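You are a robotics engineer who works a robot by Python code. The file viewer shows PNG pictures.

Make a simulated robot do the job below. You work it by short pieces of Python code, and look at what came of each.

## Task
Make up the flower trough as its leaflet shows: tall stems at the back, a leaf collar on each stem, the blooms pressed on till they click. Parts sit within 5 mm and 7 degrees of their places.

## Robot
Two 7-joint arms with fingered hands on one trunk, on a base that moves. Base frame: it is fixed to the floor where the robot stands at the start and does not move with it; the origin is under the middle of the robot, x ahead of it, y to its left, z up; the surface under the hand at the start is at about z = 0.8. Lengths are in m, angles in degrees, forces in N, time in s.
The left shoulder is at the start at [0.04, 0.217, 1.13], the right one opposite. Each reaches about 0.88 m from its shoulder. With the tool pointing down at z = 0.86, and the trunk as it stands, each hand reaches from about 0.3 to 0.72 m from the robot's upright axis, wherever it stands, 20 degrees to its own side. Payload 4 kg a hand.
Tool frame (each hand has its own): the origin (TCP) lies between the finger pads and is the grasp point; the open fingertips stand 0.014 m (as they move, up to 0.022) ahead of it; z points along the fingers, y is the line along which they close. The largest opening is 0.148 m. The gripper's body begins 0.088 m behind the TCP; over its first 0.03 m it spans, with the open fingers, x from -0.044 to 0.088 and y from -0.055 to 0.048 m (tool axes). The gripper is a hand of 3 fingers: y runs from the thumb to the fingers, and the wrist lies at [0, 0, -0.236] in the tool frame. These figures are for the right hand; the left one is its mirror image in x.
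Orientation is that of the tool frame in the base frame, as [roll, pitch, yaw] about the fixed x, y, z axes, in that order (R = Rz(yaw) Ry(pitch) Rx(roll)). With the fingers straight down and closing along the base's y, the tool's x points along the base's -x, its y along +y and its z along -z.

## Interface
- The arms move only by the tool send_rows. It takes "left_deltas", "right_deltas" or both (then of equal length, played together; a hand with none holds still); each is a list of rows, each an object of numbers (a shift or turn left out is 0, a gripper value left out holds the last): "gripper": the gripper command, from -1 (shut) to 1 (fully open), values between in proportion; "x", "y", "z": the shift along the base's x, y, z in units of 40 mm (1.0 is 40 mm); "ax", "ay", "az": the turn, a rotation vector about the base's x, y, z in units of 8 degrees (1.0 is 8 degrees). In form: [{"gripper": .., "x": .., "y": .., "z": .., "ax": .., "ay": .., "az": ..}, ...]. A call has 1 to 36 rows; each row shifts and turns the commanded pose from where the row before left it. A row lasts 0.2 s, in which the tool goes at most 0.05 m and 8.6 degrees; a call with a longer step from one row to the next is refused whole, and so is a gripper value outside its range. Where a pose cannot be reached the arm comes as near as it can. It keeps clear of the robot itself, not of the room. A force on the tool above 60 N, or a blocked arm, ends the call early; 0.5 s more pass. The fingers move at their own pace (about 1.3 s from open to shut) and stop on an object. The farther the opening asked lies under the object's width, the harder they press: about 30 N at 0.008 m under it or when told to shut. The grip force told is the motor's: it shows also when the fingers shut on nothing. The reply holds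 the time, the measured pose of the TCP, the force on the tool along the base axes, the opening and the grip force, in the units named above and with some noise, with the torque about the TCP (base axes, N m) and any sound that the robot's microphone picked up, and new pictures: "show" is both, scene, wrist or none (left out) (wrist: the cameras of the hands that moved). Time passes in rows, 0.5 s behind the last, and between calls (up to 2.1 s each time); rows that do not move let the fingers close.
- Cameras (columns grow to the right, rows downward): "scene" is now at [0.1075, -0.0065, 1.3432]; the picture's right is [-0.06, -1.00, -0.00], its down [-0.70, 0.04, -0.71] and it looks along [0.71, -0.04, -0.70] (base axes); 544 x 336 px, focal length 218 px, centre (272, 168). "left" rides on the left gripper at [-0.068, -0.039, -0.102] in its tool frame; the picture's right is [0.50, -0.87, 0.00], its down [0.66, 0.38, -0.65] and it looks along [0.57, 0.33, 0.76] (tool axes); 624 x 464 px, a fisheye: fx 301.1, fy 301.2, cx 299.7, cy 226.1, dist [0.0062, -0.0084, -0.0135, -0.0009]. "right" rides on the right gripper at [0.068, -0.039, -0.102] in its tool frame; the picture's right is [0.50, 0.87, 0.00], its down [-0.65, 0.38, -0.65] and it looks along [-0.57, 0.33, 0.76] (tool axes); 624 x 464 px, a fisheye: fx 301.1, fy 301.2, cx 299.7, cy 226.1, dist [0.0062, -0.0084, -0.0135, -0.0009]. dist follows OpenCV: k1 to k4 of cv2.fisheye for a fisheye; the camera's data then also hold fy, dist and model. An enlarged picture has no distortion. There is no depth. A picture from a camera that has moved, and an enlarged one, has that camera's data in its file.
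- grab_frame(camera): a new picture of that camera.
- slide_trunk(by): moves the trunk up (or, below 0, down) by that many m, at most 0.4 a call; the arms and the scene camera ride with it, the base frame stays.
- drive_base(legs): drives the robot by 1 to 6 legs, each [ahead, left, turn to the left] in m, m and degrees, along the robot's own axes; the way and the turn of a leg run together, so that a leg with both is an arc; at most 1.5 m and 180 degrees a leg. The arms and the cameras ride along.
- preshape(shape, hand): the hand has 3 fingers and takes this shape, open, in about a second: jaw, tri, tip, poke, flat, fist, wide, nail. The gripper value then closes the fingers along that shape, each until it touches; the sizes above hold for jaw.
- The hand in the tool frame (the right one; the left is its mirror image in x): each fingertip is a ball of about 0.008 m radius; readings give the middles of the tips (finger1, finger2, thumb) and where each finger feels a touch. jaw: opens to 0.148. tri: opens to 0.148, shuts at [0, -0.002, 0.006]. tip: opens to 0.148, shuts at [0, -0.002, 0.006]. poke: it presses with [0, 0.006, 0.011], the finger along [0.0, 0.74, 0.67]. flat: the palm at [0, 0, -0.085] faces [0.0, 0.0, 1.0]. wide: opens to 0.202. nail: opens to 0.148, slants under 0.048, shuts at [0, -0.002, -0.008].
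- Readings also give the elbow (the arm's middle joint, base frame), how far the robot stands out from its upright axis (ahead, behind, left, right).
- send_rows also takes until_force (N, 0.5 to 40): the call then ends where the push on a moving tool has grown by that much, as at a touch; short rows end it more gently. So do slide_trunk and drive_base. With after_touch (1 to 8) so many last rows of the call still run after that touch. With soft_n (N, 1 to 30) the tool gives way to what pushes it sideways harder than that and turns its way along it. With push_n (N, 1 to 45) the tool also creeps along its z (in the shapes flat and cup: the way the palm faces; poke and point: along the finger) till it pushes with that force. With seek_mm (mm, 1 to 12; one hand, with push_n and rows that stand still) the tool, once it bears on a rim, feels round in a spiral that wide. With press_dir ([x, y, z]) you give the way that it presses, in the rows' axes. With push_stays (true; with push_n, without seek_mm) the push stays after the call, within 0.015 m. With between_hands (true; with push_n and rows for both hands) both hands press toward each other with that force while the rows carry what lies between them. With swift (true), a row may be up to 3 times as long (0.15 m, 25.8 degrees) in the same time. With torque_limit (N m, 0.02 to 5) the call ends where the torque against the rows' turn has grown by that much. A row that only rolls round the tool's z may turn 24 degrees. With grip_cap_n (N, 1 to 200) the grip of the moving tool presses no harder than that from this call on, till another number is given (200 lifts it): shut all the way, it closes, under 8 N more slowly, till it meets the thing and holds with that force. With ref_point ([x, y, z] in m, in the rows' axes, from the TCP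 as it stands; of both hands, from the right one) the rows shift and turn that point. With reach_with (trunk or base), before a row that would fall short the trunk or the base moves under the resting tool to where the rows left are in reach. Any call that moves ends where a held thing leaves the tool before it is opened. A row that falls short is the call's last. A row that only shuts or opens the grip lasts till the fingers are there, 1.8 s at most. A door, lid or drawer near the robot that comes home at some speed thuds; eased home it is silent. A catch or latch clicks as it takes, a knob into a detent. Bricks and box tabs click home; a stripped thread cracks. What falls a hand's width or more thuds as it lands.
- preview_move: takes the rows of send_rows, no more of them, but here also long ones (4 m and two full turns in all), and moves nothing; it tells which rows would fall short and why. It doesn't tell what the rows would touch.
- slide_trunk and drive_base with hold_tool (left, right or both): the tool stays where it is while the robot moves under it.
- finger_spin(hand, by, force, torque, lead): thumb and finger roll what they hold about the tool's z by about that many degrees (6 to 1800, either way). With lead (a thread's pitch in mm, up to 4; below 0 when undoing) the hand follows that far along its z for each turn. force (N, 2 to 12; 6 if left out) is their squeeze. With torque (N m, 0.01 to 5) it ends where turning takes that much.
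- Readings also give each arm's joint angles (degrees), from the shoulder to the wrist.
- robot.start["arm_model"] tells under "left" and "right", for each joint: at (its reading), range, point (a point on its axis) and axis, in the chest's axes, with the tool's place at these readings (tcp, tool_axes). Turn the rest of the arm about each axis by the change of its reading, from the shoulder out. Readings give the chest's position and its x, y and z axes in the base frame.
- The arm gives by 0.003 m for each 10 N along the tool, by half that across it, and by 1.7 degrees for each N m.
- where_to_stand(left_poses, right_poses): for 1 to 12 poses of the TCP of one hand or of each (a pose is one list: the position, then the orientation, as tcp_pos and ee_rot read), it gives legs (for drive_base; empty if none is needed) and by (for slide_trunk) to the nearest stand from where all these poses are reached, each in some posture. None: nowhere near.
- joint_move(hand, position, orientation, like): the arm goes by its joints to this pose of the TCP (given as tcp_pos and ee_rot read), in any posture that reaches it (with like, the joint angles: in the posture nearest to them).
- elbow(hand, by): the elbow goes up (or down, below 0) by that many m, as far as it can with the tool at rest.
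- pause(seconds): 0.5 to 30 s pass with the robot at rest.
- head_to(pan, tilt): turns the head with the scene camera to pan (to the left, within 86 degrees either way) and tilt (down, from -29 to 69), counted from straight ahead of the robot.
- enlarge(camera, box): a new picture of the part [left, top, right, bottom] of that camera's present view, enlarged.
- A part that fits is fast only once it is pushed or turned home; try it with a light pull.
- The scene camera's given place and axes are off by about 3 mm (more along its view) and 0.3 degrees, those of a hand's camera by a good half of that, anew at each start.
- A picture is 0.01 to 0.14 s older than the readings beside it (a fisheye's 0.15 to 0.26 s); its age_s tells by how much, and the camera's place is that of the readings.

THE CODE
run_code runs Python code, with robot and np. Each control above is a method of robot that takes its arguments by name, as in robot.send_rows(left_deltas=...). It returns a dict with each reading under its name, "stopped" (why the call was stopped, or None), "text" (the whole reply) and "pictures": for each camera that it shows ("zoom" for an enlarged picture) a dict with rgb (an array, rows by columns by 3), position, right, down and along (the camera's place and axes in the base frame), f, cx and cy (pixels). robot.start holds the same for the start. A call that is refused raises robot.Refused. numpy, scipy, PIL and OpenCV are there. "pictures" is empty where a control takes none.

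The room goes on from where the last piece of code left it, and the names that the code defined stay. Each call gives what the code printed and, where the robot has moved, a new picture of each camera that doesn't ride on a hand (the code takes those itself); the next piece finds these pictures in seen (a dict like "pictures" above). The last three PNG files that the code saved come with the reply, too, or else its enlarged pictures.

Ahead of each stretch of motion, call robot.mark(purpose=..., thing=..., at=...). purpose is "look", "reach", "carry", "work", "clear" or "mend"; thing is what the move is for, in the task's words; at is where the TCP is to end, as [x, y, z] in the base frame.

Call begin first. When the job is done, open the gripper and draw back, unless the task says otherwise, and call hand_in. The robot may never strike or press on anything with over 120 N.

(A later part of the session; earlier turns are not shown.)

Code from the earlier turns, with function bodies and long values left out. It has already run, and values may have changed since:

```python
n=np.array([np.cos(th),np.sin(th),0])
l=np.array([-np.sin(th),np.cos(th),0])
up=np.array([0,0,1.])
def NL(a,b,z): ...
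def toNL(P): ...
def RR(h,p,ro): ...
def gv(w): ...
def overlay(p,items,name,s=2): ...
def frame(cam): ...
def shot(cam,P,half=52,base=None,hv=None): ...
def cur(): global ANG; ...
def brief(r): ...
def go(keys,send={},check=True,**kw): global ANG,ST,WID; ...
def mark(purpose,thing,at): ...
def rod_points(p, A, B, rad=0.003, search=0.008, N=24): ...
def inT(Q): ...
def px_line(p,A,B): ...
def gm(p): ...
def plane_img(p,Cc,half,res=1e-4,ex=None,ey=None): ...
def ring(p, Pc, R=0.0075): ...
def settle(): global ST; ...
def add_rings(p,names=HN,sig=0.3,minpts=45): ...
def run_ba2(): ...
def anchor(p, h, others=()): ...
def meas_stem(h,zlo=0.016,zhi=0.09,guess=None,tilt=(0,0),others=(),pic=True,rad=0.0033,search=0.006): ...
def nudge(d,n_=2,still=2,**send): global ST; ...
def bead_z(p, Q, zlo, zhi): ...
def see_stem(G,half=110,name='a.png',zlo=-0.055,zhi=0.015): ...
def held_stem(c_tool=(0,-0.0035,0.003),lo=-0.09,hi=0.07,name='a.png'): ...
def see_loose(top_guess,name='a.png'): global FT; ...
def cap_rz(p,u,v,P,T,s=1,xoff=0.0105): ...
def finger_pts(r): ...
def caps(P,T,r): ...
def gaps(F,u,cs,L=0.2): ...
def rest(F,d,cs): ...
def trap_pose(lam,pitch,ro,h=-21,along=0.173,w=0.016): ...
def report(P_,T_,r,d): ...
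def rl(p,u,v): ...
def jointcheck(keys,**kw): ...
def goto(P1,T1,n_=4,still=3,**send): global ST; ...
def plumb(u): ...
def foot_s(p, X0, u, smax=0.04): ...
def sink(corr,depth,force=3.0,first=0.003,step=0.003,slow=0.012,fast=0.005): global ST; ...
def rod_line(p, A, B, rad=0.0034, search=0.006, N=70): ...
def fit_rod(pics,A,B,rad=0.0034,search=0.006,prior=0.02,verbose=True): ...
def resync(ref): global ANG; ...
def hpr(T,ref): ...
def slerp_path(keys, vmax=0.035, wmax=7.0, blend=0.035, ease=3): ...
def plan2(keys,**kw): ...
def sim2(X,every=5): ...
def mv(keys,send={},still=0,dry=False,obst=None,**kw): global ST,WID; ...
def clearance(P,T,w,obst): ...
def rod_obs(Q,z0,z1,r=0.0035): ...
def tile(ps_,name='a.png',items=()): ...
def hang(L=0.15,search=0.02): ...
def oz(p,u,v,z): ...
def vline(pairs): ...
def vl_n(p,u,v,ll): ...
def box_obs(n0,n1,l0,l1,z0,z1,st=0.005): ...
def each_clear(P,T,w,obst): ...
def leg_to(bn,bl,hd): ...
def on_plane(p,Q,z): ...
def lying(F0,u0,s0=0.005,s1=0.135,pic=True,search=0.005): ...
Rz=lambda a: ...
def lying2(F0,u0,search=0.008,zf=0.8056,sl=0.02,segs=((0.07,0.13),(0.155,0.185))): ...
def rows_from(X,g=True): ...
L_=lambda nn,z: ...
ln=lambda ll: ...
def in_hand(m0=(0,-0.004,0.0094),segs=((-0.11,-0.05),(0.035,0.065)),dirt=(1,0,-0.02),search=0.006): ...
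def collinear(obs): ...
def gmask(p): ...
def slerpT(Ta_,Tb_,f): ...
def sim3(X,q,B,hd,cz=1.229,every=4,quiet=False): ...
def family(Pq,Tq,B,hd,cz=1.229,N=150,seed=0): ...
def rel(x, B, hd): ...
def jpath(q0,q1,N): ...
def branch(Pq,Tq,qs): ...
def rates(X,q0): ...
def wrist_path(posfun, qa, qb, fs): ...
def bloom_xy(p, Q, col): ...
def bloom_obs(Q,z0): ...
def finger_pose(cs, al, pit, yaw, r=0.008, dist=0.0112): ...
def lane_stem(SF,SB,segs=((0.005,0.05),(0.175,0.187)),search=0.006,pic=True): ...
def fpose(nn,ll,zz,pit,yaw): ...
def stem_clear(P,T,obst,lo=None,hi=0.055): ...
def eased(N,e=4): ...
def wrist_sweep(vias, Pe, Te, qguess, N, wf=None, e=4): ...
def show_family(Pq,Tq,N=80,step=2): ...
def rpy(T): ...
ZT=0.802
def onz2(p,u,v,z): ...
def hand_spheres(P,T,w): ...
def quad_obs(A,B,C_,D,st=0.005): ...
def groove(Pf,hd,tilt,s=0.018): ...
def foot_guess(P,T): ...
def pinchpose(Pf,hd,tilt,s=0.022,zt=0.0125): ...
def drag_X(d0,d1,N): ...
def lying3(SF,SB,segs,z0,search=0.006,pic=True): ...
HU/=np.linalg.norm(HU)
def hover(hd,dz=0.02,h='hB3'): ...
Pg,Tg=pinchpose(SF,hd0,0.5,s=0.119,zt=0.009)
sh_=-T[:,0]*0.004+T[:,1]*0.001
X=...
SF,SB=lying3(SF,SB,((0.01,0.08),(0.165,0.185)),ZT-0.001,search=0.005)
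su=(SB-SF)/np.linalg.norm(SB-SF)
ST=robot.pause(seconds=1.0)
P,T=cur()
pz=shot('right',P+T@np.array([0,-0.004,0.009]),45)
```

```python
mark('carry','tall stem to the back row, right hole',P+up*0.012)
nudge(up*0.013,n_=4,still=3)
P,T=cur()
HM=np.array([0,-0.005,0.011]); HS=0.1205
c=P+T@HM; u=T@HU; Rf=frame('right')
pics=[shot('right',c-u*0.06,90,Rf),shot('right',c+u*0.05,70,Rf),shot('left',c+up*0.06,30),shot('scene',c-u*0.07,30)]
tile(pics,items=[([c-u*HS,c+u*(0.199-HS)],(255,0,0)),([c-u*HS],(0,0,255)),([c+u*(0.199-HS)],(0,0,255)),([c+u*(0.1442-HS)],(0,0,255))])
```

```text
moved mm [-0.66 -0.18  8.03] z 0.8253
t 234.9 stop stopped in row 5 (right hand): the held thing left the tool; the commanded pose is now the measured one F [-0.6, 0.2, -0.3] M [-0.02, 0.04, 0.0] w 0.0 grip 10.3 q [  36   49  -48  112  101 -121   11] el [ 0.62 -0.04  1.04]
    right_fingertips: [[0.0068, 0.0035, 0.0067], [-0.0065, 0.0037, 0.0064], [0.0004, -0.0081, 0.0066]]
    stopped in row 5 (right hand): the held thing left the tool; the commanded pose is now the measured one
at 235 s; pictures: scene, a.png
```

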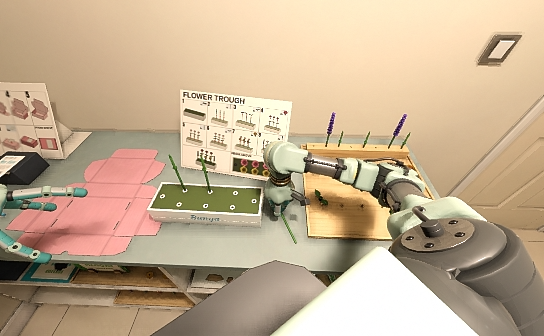

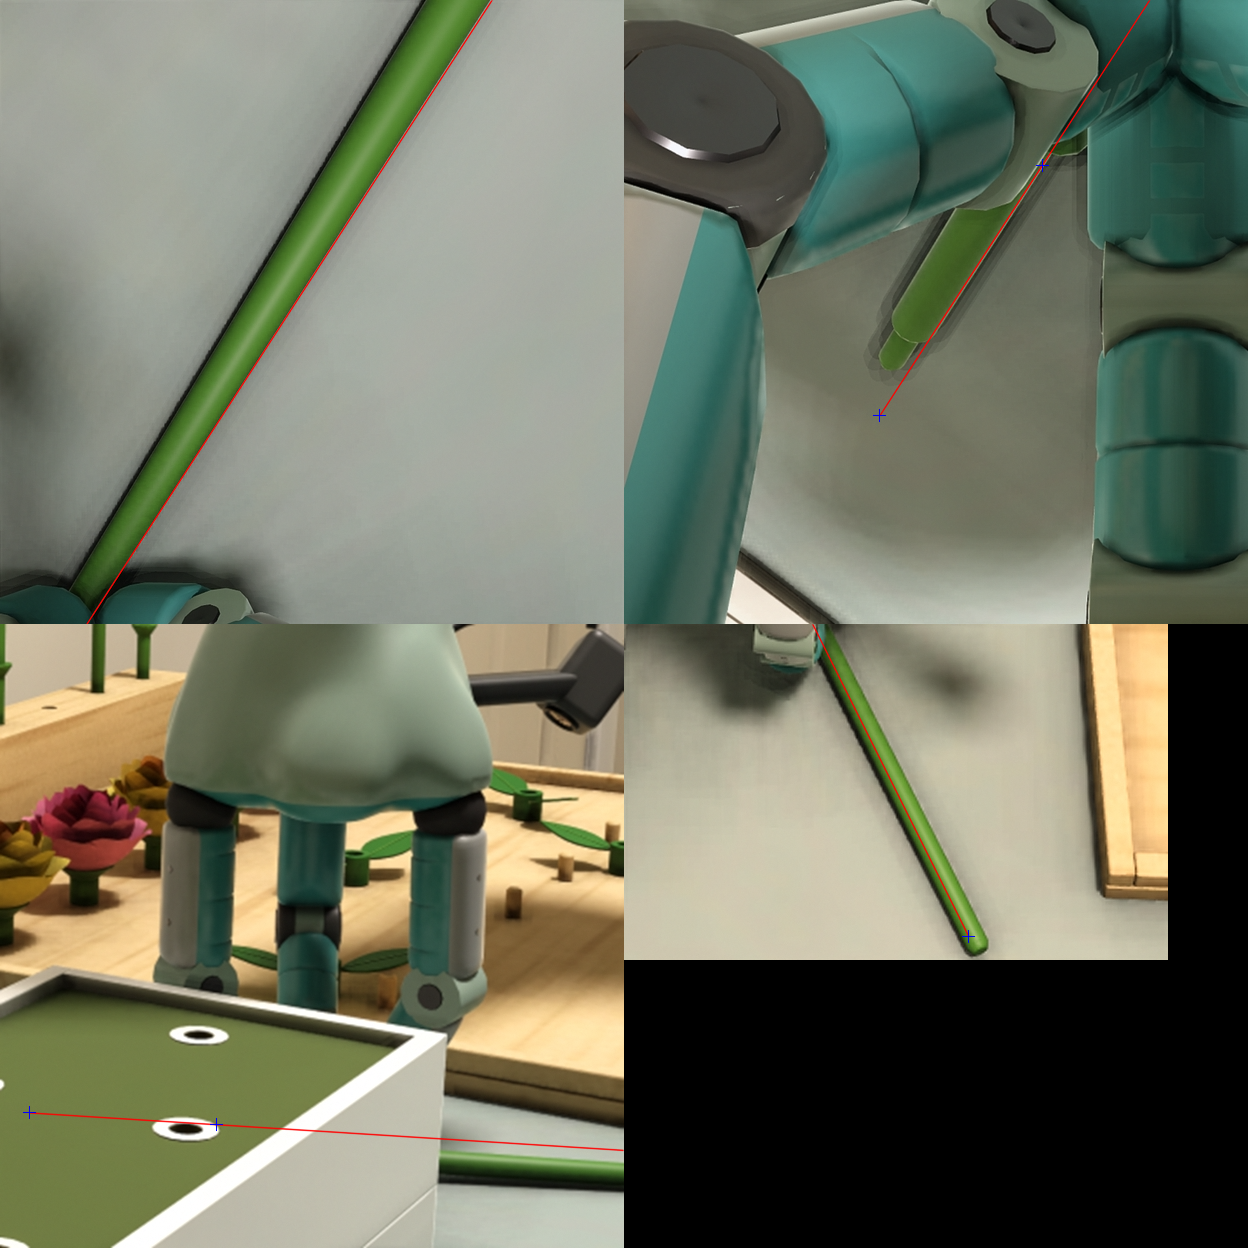

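```python
SF,SB=lying3(SF,SB,((0.01,0.08),(0.168,0.187)),ZT-0.001,search=0.005)
P,T=cur(); su=(SB-SF)/np.linalg.norm(SB-SF); m=inT(SF+su*0.123); print((m*1e3).round(1),(T.T@su).round(3))
sh_=T[:,1]*(m[1]+0.0022); sh_[2]=0
X=[(P,T,None)]+[(P+sh_*f-up*zz,T,None) for f,zz in ((1,0.001),(1,0.002),(1,0.003),(1,0.004),(1,0.005),(1,0.006),(1,0.007))]
mark('mend','dropped tall stem: slide it clear of the trough',P-l*0.026)
ST=robot.send_rows(right_deltas=rows_from(X),until_force=2.0); brief(ST)
P,T=cur(); print(toNL(P),(inT(SF+su*0.123)*1e3).round(1))
```

```text
r 3.15 sc 0.98 w 0.91
  r 3.50 sc 1.88 w 1.00
foot [0.5664 0.1824 0.8044] hd 24.44 res [0.05 0.08 0.06 0.02]
[-0.5 -6.2 18.3] [-1.    -0.001 -0.024]
t 236.3 stop stopped in row 5 (right hand): the force on the tool changed by as much as was asked; the commanded pose now lies on the row's line, as far along as the tool got F [0.5, -0.3, 1.1] M [-0.02, 0.0, 0.01] w 0.0 grip 5.4 q [  35   50  -47  112  100 -120   10] el [ 0.61 -0.04  1.04]
    right_fingertips: [[0.0061, 0.0034, 0.0067], [-0.0048, 0.0022, 0.0058], [0.0006, -0.0081, 0.0064]]
    stopped in row 5 (right hand): the force on the tool changed by as much as was asked; the commanded pose now lies on the row's line, as far along as the tool got
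[0.6778 0.2344 0.8237] [-0.1 -1.5 16.7]
at 236 s; pictures: scene, a.png
```

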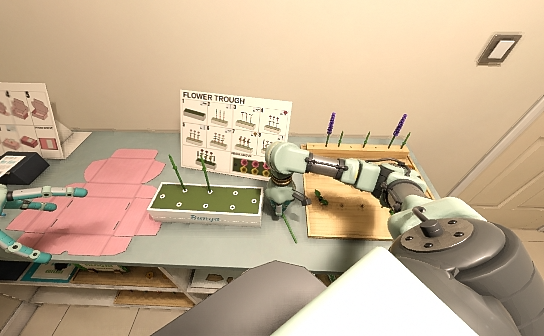

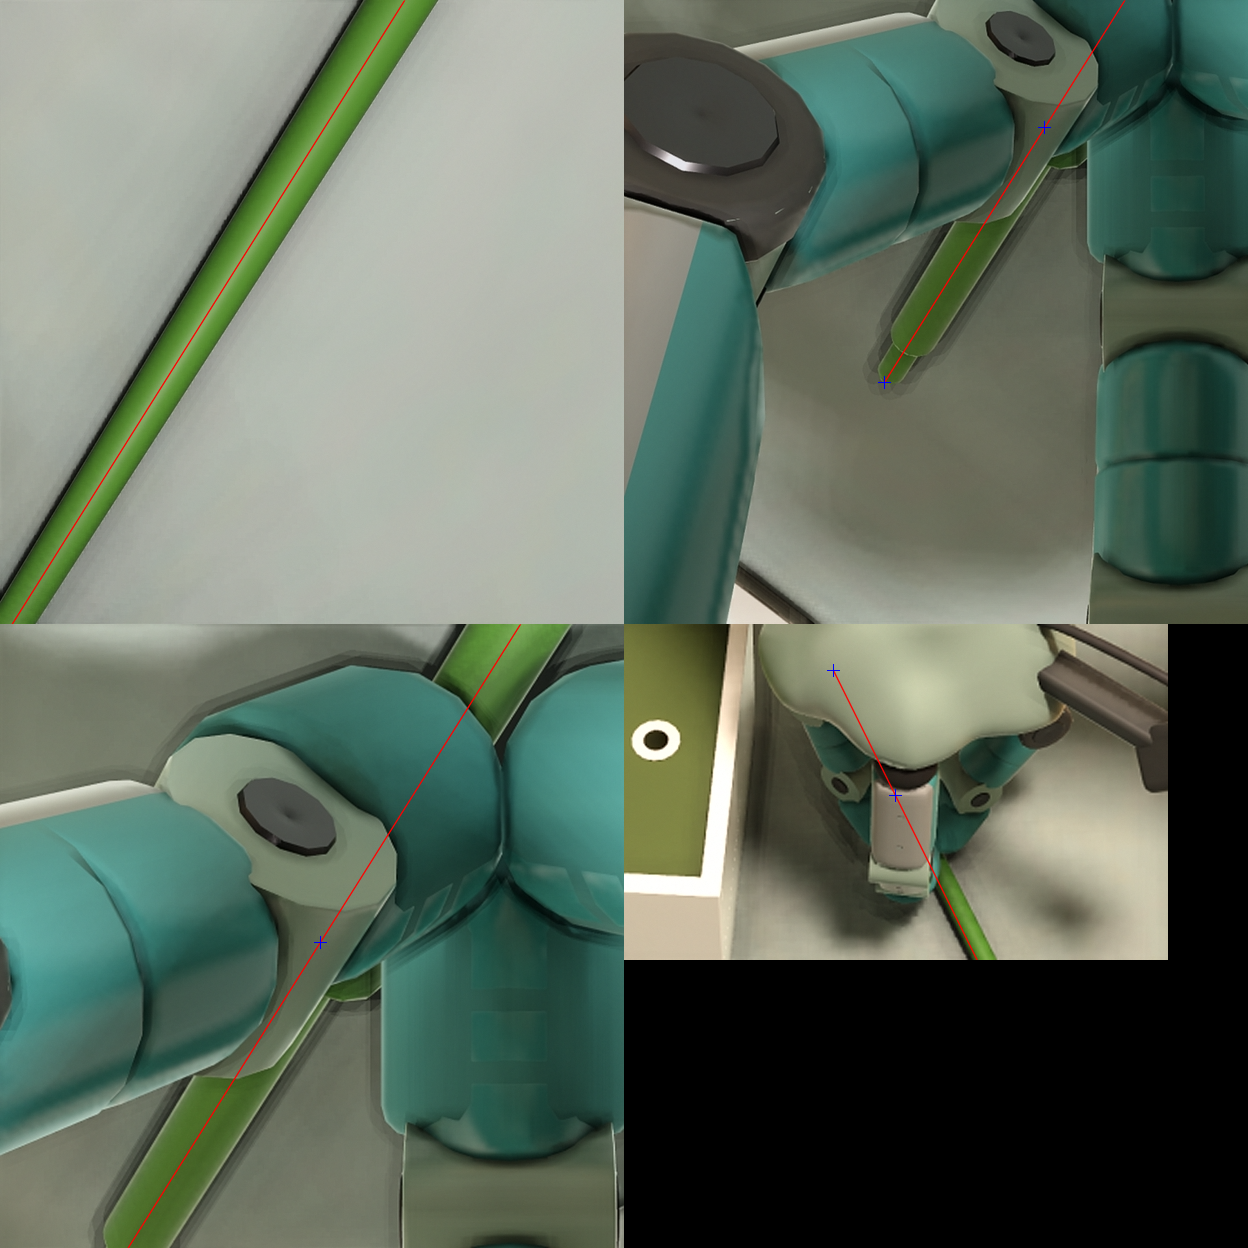

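```python
P,T=cur(); T1=Rz(-9)@T
X=[(P-l*0.023*f,slerpT(T,T1,f),None) for f in eased(8,3)]
ST=robot.send_rows(right_deltas=[{},{}]+rows_from(X)+[{}],push_n=3,press_dir=[0,0,-1]); brief(ST)
P,T=cur(); u_=-T[:,0].copy(); u_[2]=0.02; c=P+T@np.array([0,-0.002,0.0165]); Fg=c-u_*0.123; Fg[2]=ZT+0.0025
SF,SB=lying3(Fg,Fg+u_*0.1442,((0.01,0.08),(0.168,0.187)),ZT-0.001,search=0.012)
su=(SB-SF)/np.linalg.norm(SB-SF); m=inT(SF+su*0.123); print((m*1e3).round(1),(T.T@su).round(3),toNL(SF+su*0.123))
```

```text
t 238.8 stop None F [0.0, 1.0, 3.8] M [0.02, 0.02, 0.02] w 0.0 grip 6.0 q [  33   53  -46  113   99 -117   16] el [ 0.61 -0.06  1.05]
    right_fingertips: [[0.0067, 0.0027, 0.0071], [-0.0057, 0.0038, 0.0066], [0.0002, -0.0074, 0.006]]
  r 3.50 sc 1.47 w 0.87
  r 3.50 sc 1.73 w 1.00
foot [0.564  0.1664 0.8045] hd 19.9 res [0.02 0.03 0.01 0.01]
[-0.5 -3.9 15.7] [-0.997  0.076 -0.022] [0.6796 0.2083 0.8069]
at 239 s; pictures: scene, a.png
```

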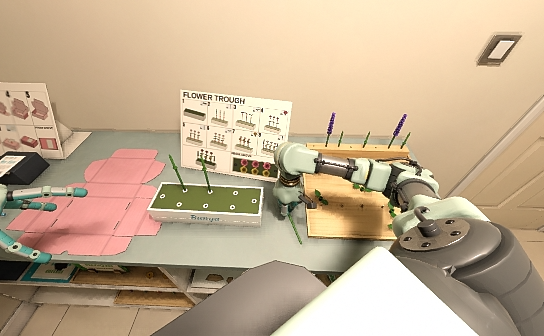

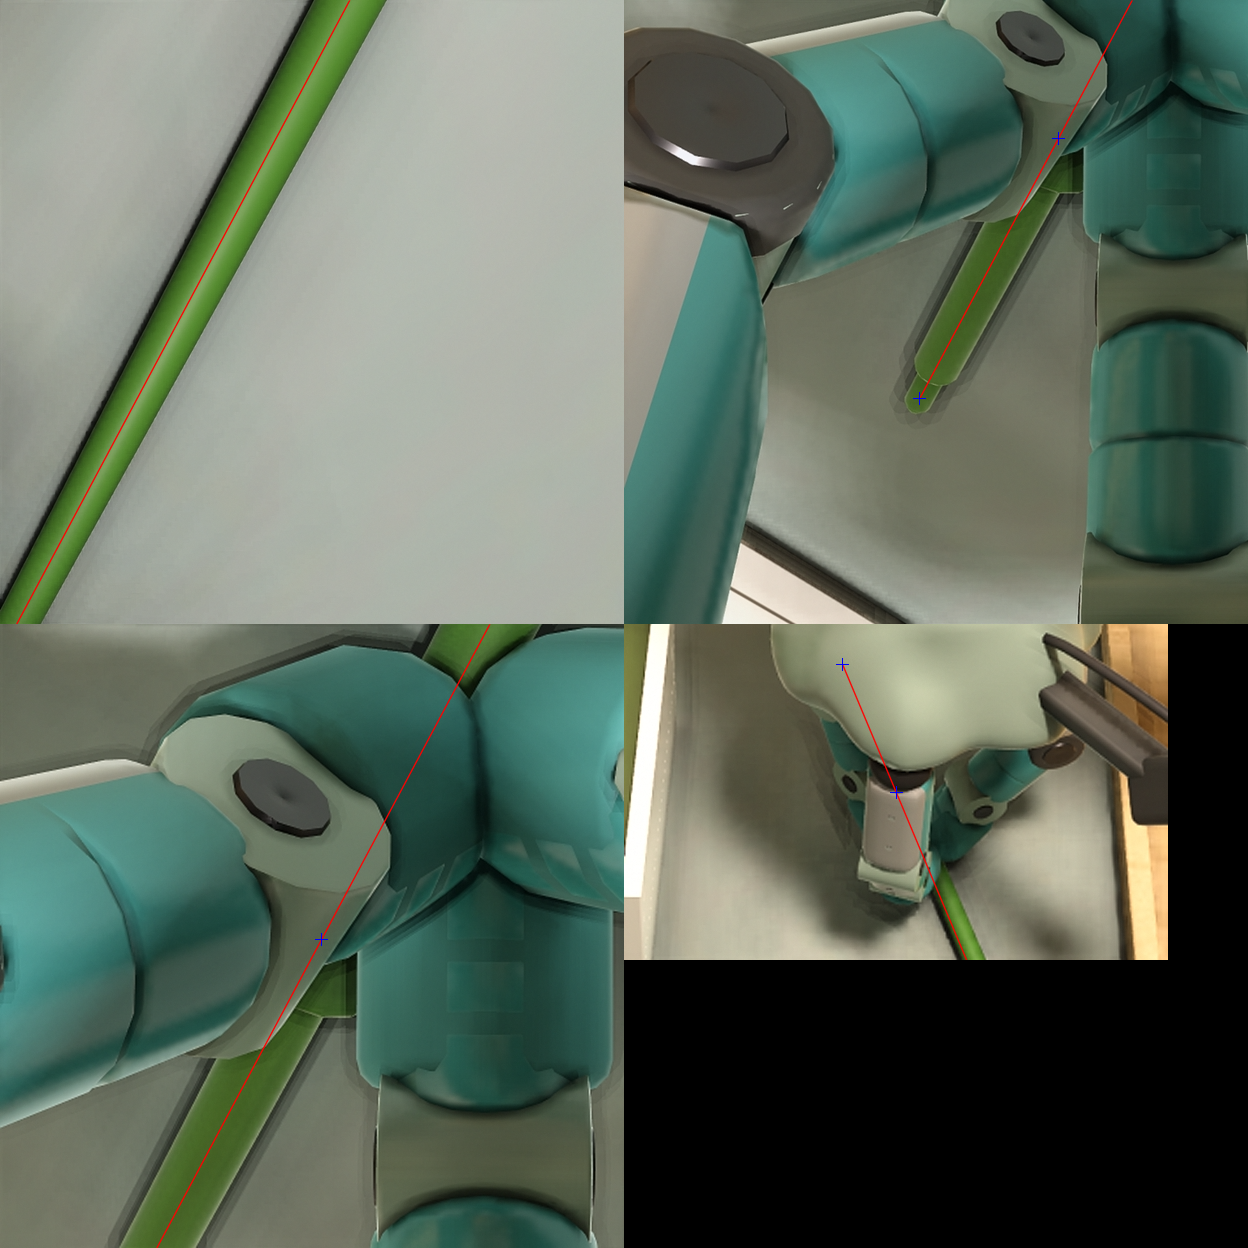

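```python
P,T=cur(); T1=Rz(4.4)@T
X=[(P,T,None)]+[(P+up*z_,slerpT(T,T1,f),None) for z_,f in ((0.0008,0),(0.0016,0),(0.0026,0),(0.005,0),(0.012,0.1),(0.026,0.4),(0.044,0.7),(0.058,0.9),(0.065,1))]
mark('mend','dropped tall stem: take it with the nails',P-up*0.02)
ST=robot.send_rows(right_deltas=rows_from(X)); 
ST=robot.preshape(shape='nail',hand='right'); brief(ST)
ST=robot.send_rows(right_deltas=[dict(gripper=gv(0.018))],grip_cap_n=5); WID=0.018; brief(ST); settle(); brief(ST)
P,T=cur(); Rf=frame('right'); overlay(Rf,[],'b.png',2)
SF,SB=lying3(SF,SB,((0.01,0.08),(0.168,0.187)),ZT-0.001,search=0.012,pic=False)
su=(SB-SF)/np.linalg.norm(SB-SF); m=inT(SF+su*0.123); print((m*1e3).round(1),(T.T@su).round(3),toNL(SF+su*0.123))
pl_=shot('left',P+up*0.03,40); psn=shot('scene',P,45); tile([pl_,psn],items=[([P+T@np.array(t_)],(255,0,0)) for t_ in ST['right_fingertips']])
```

```text
t 242.5 stop None F [-0.4, -0.3, -0.9] M [-0.02, -0.01, -0.03] w 0.1394 grip 0.1 q [  43   57  -50  119  112 -123   20] el [ 0.64 -0.07  1.09]
    right_fingertips: [[0.0653, 0.0375, 0.0088], [-0.0669, 0.0391, 0.0084], [-0.0001, -0.0771, 0.0082]]
t 245.6 stop None F [-0.7, 0.0, -0.3] M [-0.01, 0.0, 0.01] w 0.0179 grip 0.0 q [  43   57  -50  119  112 -123   20] el [ 0.64 -0.07  1.09]
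    right_mean force: [-0.01, 0.05, 0.0]
    right_fingertips: [[0.0146, 0.0081, -0.0079], [-0.0138, 0.008, -0.0074], [0.0002, -0.0164, -0.0084]]
t 246.1 stop None F [0.1, 0.2, 0.7] M [-0.02, 0.01, 0.01] w 0.0179 grip 0.0 q [  43   57  -50  119  112 -123   20] el [ 0.64 -0.07  1.09]
    right_mean force: [0.3, 0.02, 0.35]
    right_fingertips: [[0.0154, 0.0092, -0.0084], [-0.0142, 0.0093, -0.0076], [0.0002, -0.0164, -0.0084]]
  r 3.65 sc 1.91 w 0.95
  r 3.25 sc 0.00 w 0.00
foot [0.5635 0.1676 0.8045] hd 23.18 res [2.05 3.61 1.33 0.23]
[ 0.1  2.2 80.4] [-0.998  0.059 -0.022] [0.6765 0.216  0.8069]
at 246 s; pictures: scene, b.png, a.png
```

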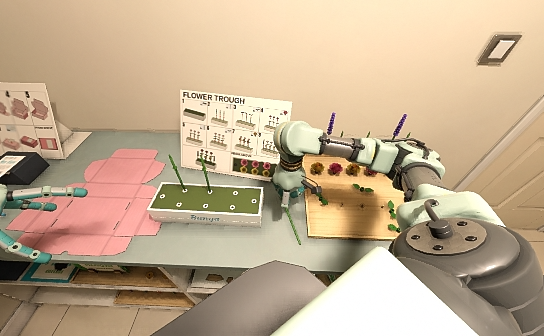

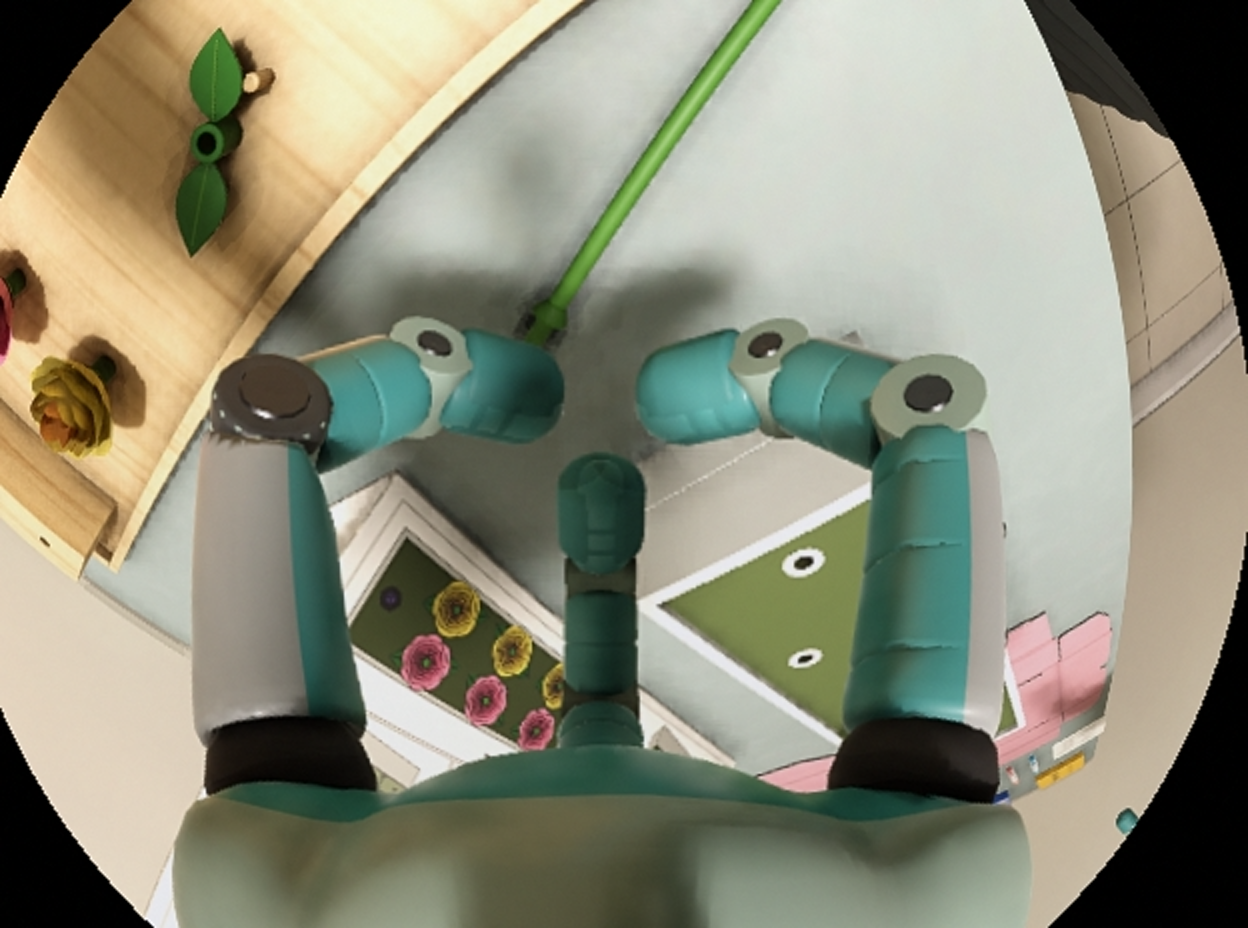

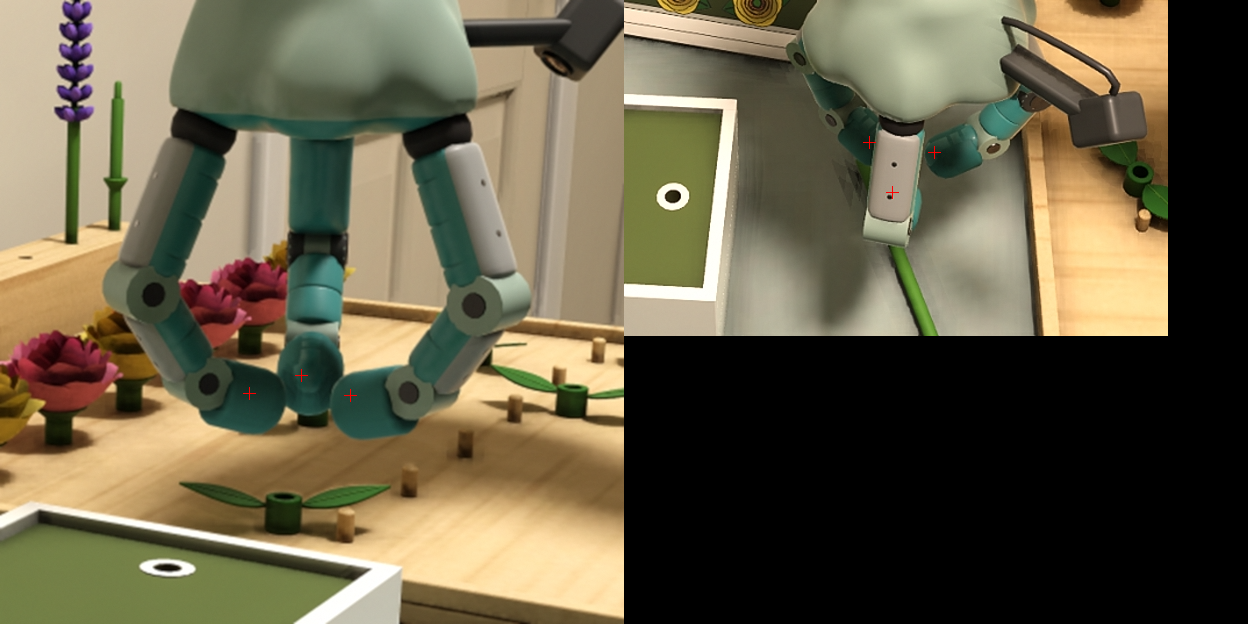

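```python
SF,SB=lying3(NL(0.564,0.1664,0.8045),NL(0.564,0.1664,0.8045)+NL(np.cos(np.radians(20)),np.sin(np.radians(20)),0.02)*0.1442,((0.02,0.075),(0.08,0.13)),ZT-0.001,search=0.008,pic=False)
su=(SB-SF)/np.linalg.norm(SB-SF); hd0=np.degrees(np.arctan2(su@l,su@n))
Tg=RR(-21+hd0+90,90,-90); cg=SF+su*0.118; Pg=cg-Tg@np.array([0,-0.004,0]); Pg[2]=ZT+0.002
print(toNL(Pg))
for ph in (30,150,270):
    e=Tg@np.array([np.cos(np.radians(ph)),np.sin(np.radians(ph)),0]); print(ph,'joint',toNL(Pg+e*0.052).round(3),'knuckle',toNL(Pg+e*0.074).round(3))
P,T=cur()
mv([(Pg+up*0.035,Tg),(Pg+up*0.012,Tg)],vmax=0.018,still=3)
SF,SB=lying3(SF,SB,((0.01,0.07),(0.075,0.10)),ZT-0.001,search=0.005)
P,T=cur(); su=(SB-SF)/np.linalg.norm(SB-SF); m=inT(SF+su*0.118); print((m*1e3).round(1),(T.T@su).round(3))
```

```text
r 3.65 sc 2.03 w 1.00
  r 3.70 sc 1.65 w 1.00
foot [0.5627 0.1704 0.8045] hd 18.57 res [0.01 0.01 0.02 0.01]
[0.6732 0.2117 0.804 ]
30 joint [0.622 0.222 0.804] knuckle [0.601 0.226 0.804]
150 joint [0.708 0.251 0.804] knuckle [0.722 0.267 0.804]
270 joint [0.69  0.162 0.804] knuckle [0.697 0.142 0.804]
rows 9 at [0.6727 0.211  0.8147] err mm [-0.5 -0.7 -1.3]
t 247.9 stop None F [-0.1, -0.3, 0.6] M [0.01, -0.01, -0.01] w 0.0179 grip 0.0 q [  33   53  -47  114   98 -117   14] el [ 0.61 -0.06  1.04]
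    right_mean force: [-0.09, -0.06, -0.04]
    right_fingertips: [[0.0154, 0.0092, -0.0084], [-0.0142, 0.0093, -0.0076], [0.0002, -0.0164, -0.0084]]
  r 3.50 sc 1.85 w 0.99
  r 3.50 sc 1.85 w 1.00
foot [0.5626 0.1707 0.8045] hd 18.27 res [0.   0.01 0.02 0.01]
[-0.8 -3.7  7.9] [-1.    -0.005 -0.023]
at 248 s; pictures: scene, a.png
```

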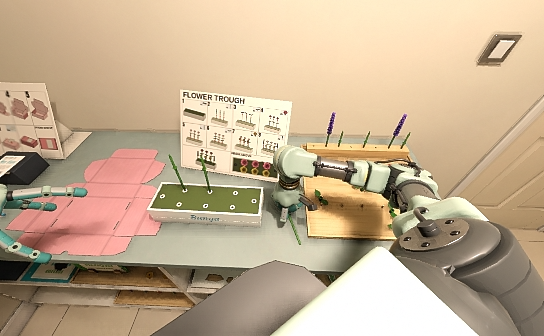

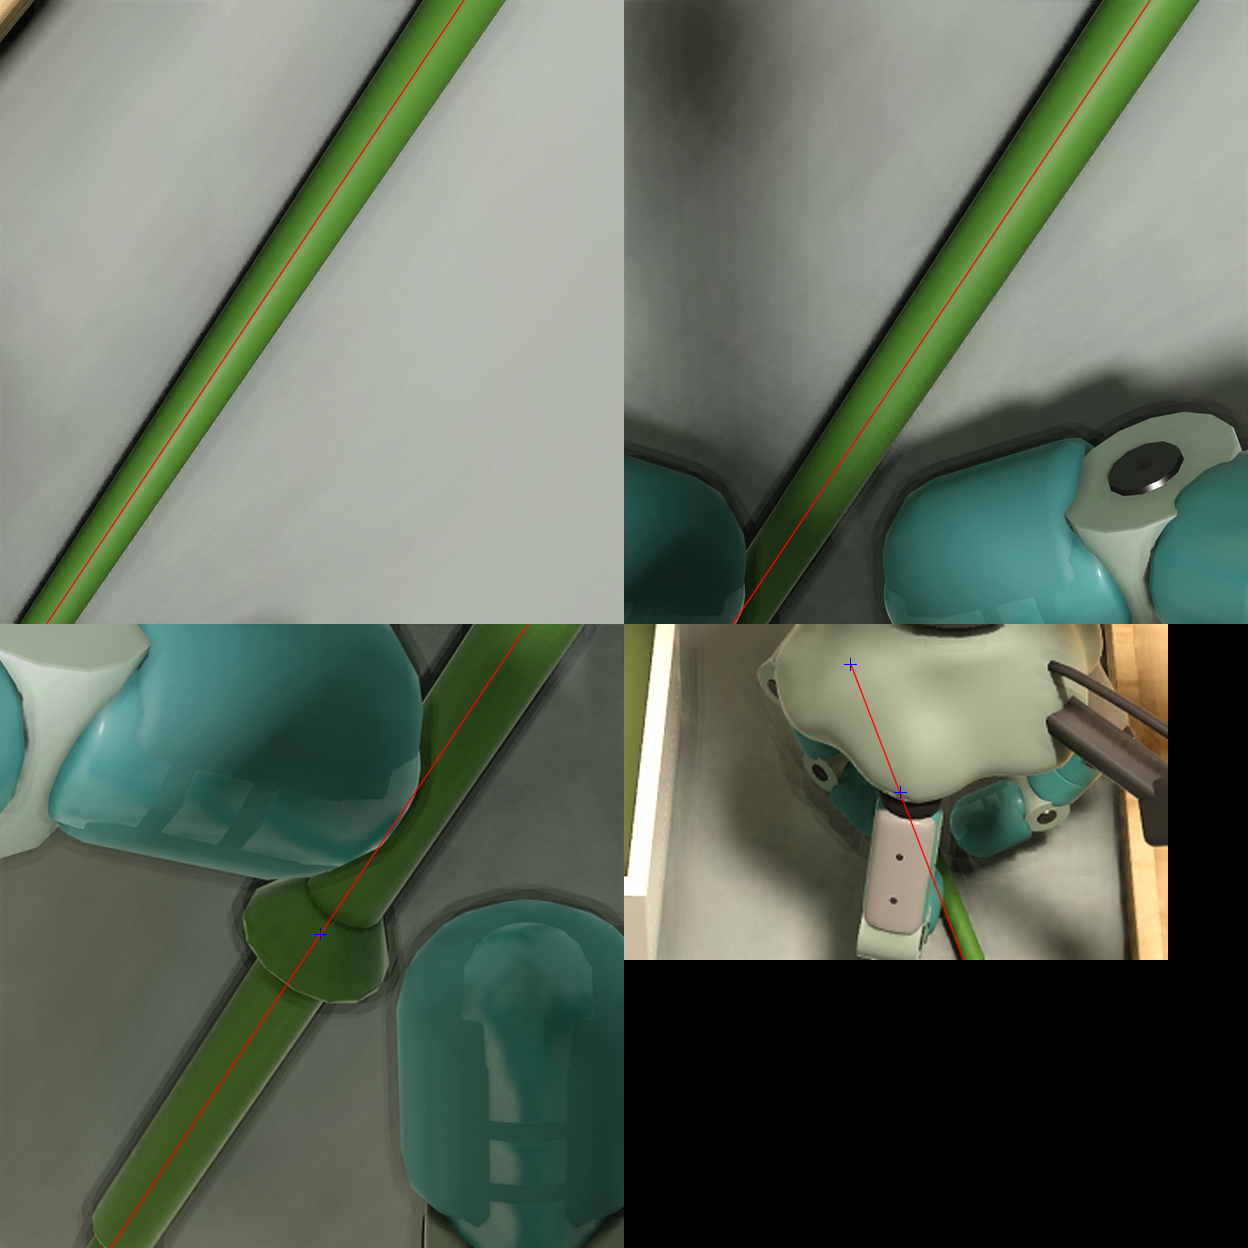

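```python
ST=robot.send_rows(right_deltas=[dict(z=-z_/0.04) for z_ in (0.003,0.003,0.002,0.0015,0.0015,0.0015,0.0015,0.0015,0.0015)],until_force=2.5); brief(ST)
P,T=cur(); print(toNL(P))
SF,SB=lying3(SF,SB,((0.01,0.07),(0.075,0.10)),ZT-0.001,search=0.005)
su=(SB-SF)/np.linalg.norm(SB-SF); m=inT(SF+su*0.118); print((m*1e3).round(1),(T.T@su).round(3))
```

```text
t 250.4 stop stopped in row 9 (right hand): the force on the tool changed by as much as was asked; the commanded pose now lies on the row's line, as far along as the tool got F [0.4, 1.0, 1.3] M [-0.02, -0.01, 0.02] w 0.0182 grip 0.0 q [  31   52  -47  112   95 -115   12] el [ 0.6  -0.06  1.04]
    right_fingertips: [[0.0154, 0.0092, -0.0084], [-0.015, 0.0082, -0.0082], [0.0002, -0.0164, -0.0084]]
    right_touch: [-, [-0.0159, 0.0094, 0.0], [0.0, -0.0165, 0.0]]
    stopped in row 9 (right hand): the force on the tool changed by as much as was asked; the commanded pose now lies on the row's line, as far along as the tool got
[0.673  0.2099 0.8005]
  r 3.55 sc 1.96 w 0.98
  r 3.55 sc 1.94 w 1.00
foot [0.5635 0.168  0.8044] hd 18.74 res [0.   0.01 0.   0.01]
[-0.8 -4.5 -6.4] [-1.     0.005 -0.023]
at 250 s; pictures: scene, a.png
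```

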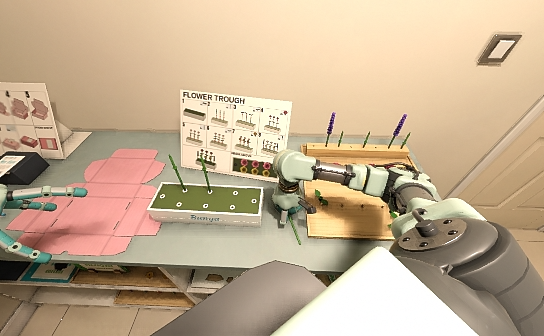

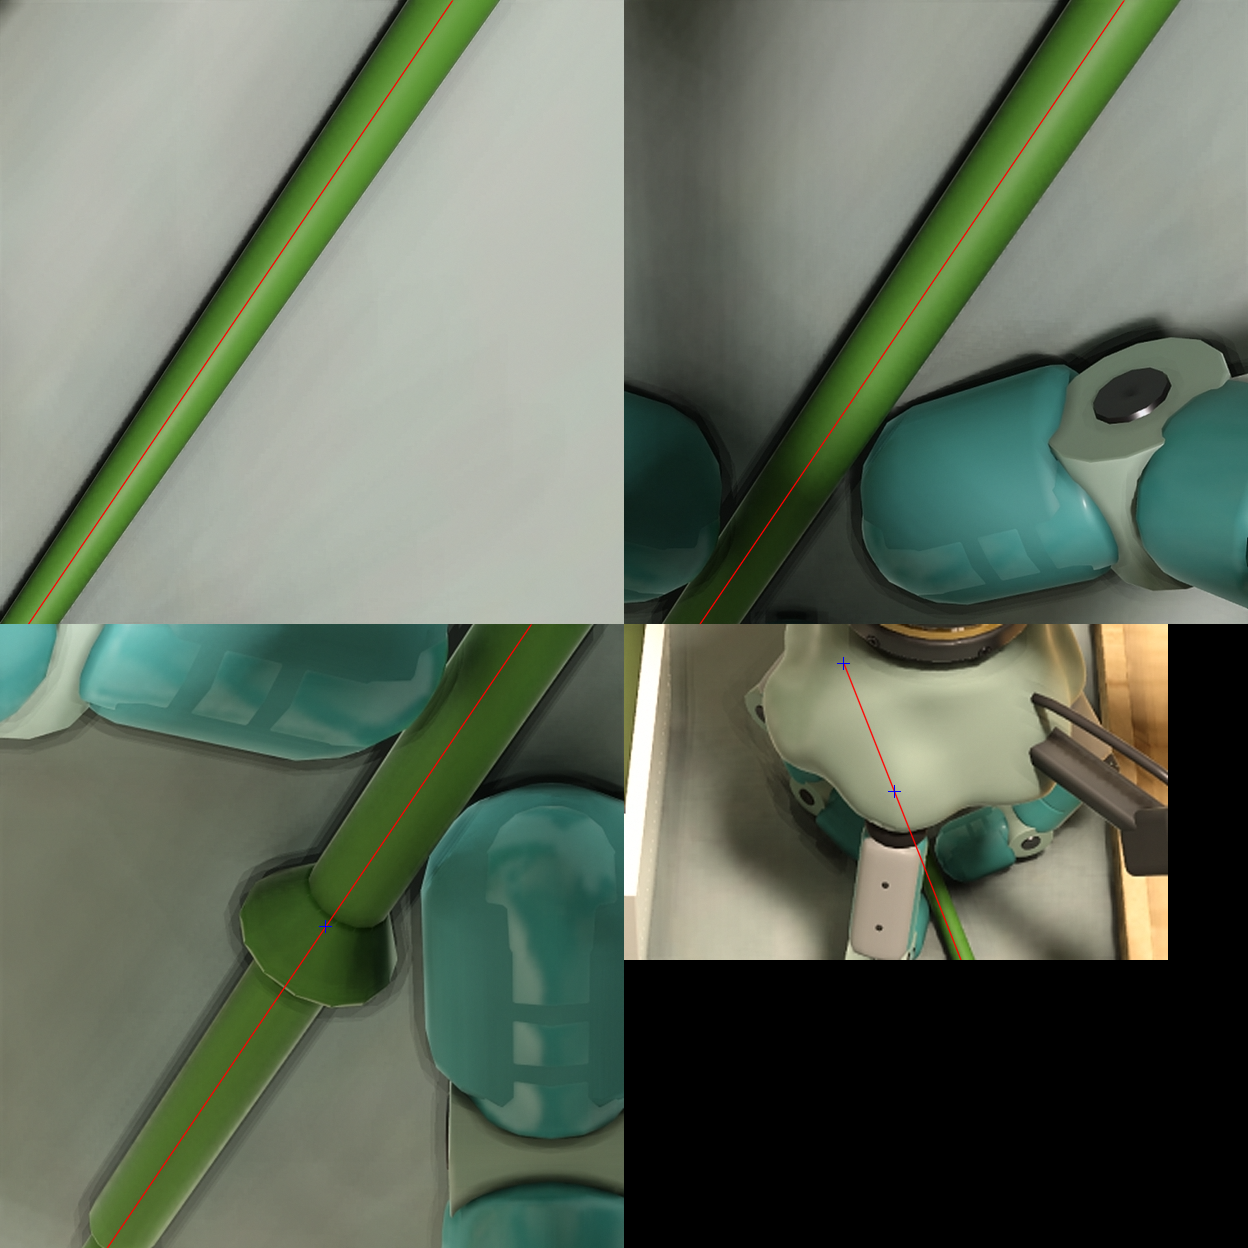

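```python
ST=robot.send_rows(right_deltas=[dict(),dict(gripper=-1),dict(),dict(),dict()],push_n=3,grip_cap_n=5); WID=0.0; brief(ST)
ST=robot.pause(seconds=0.5); brief(ST)
P,T=cur(); print(toNL(P))
SF,SB=lying3(SF,SB,((0.01,0.07),(0.075,0.095)),ZT-0.001,search=0.005)
su=(SB-SF)/np.linalg.norm(SB-SF); m=inT(SF+su*0.118); print((m*1e3).round(1),(T.T@su).round(3))
```

```text
t 252.1 stop None F [0.1, 0.5, 0.1] M [0.02, 0.02, -0.01] w 0.0066 grip 4.5 q [  31   52  -47  112   95 -115   12] el [ 0.6  -0.06  1.04]
    right_mean force: [-0.13, 0.43, 2.56]
    right_fingertips: [[0.0079, 0.0038, -0.0086], [-0.0064, 0.0042, -0.0088], [-0.0006, -0.0135, -0.0078]]
    right_touch: [[0.0038, 0.0019, -0.006], [-0.0029, 0.0022, -0.0045], [0.0002, -0.009, -0.0069]]
t 252.7 stop None F [1.2, 0.0, 0.2] M [0.0, 0.01, -0.03] w 0.0061 grip 4.7 q [  31   52  -47  112   95 -115   12] el [ 0.6  -0.06  1.04]
    right_mean force: [-0.12, -0.16, 0.42]
    right_fingertips: [[0.0079, 0.0038, -0.0086], [-0.0064, 0.0042, -0.0088], [-0.0006, -0.0135, -0.0078]]
    right_touch: [[0.0027, 0.0023, -0.0049], [-0.0029, 0.0023, -0.0048], [-0.0004, -0.0084, -0.0066]]
[0.673  0.2099 0.8004]
  r 3.50 sc 1.87 w 0.96
  r 3.50 sc 2.02 w 1.00
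foot [0.5636 0.1676 0.8044] hd 18.98 res [0.01 0.03 0.   0.02]
[-0.8 -4.4 -6.4] [-1.     0.009 -0.023]
at 253 s; pictures: scene, a.png
```

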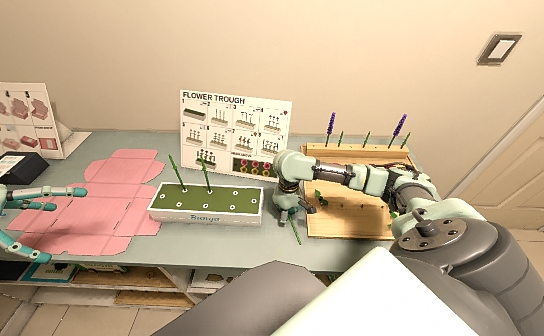

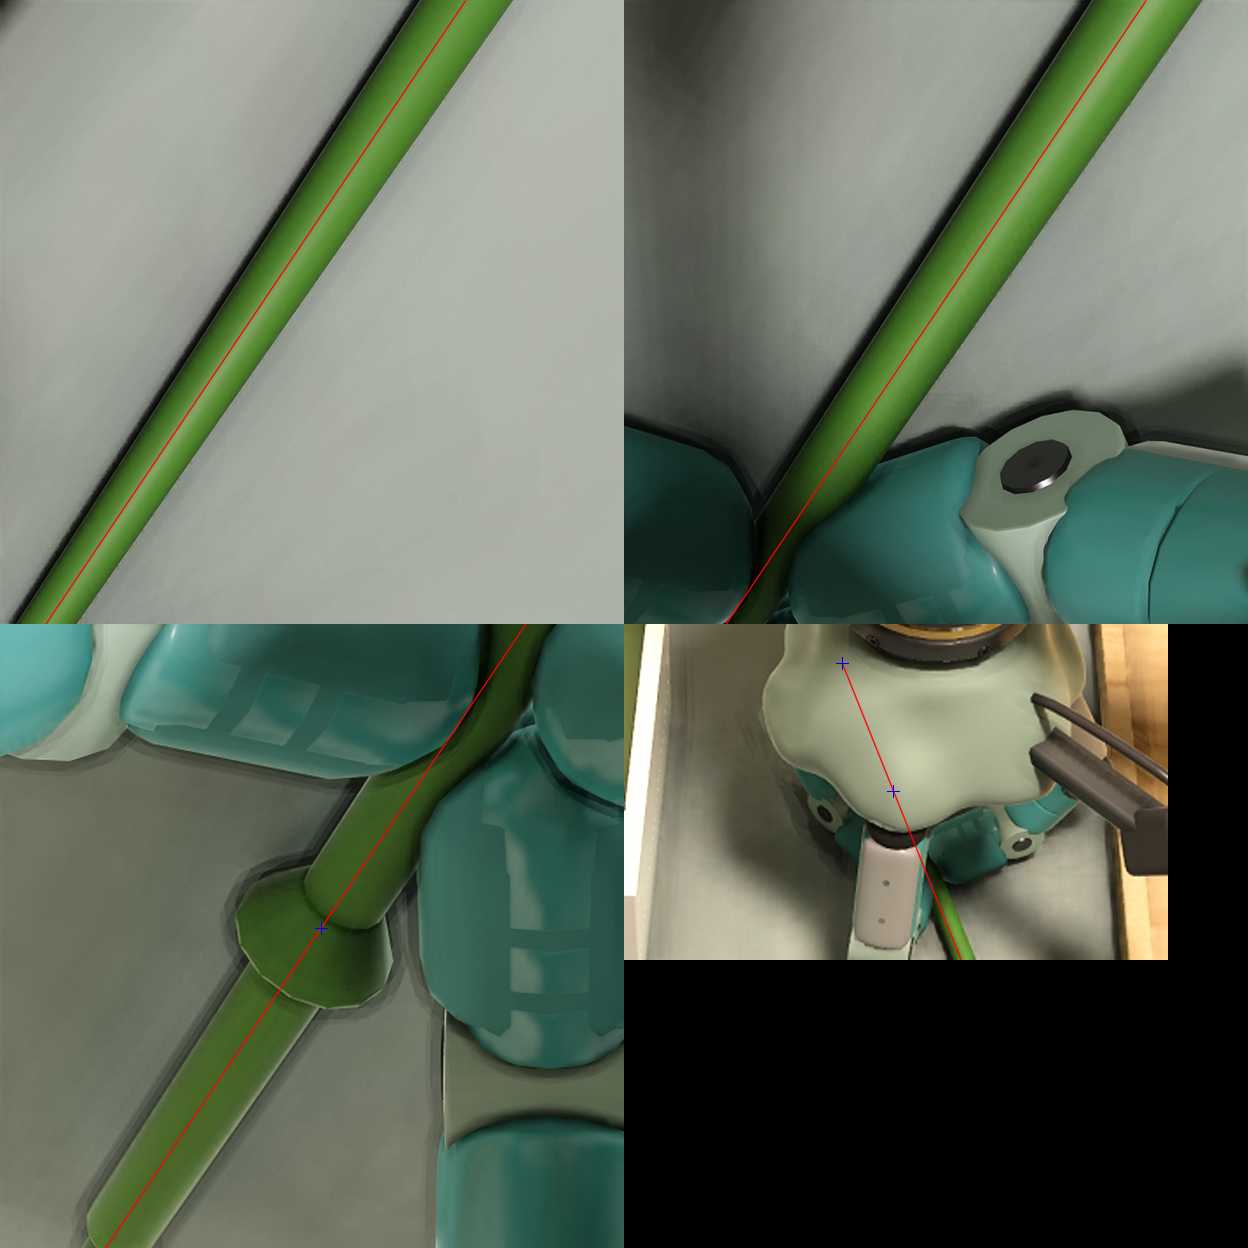

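```python
mark('carry','tall stem to the back row, right hole',P+up*0.02)
ST=robot.send_rows(right_deltas=[dict(z=z_/0.04) for z_ in (0.003,0.006,0.007,0.004)]+[{},{},{}]); brief(ST)
P,T=cur()
HM=np.array([0,-0.0044,-0.0064]); HU=np.array([-1,0.009,-0.023]); HU/=np.linalg.norm(HU); HS=0.1165
def see_held(name='a.png'):
    P,T=cur(); c=P+T@HM; u=T@HU; Rf=frame('right')
    pics=[shot('right',c-u*0.05,90,Rf),shot('right',c+u*0.05,70,Rf),shot('left',c-u*0.03,40),shot('scene',c-u*0.03,45)]
    tile(pics,name,items=[([c-u*HS,c+u*(0.199-HS)],(255,0,0)),([c-u*HS],(0,0,255)),([c+u*(0.199-HS)],(0,0,255)),([c+u*(0.1442-HS)],(0,0,255))])
    return pics
pics0=see_held()
```

```text
t 254.1 stop None F [-0.7, 0.0, -0.3] M [0.02, 0.0, 0.04] w 0.0062 grip 5.4 q [  34   53  -48  114   99 -117   14] el [ 0.61 -0.07  1.04]
    right_mean force: [-0.4, 0.24, -0.21]
    right_fingertips: [[0.0079, 0.0038, -0.0086], [-0.0064, 0.0042, -0.0088], [-0.0006, -0.0135, -0.0078]]
    right_touch: [[0.0029, 0.0018, -0.0048], [-0.0028, 0.002, -0.0051], [-0.0001, -0.008, -0.0067]]
at 254 s; pictures: scene, a.png
```

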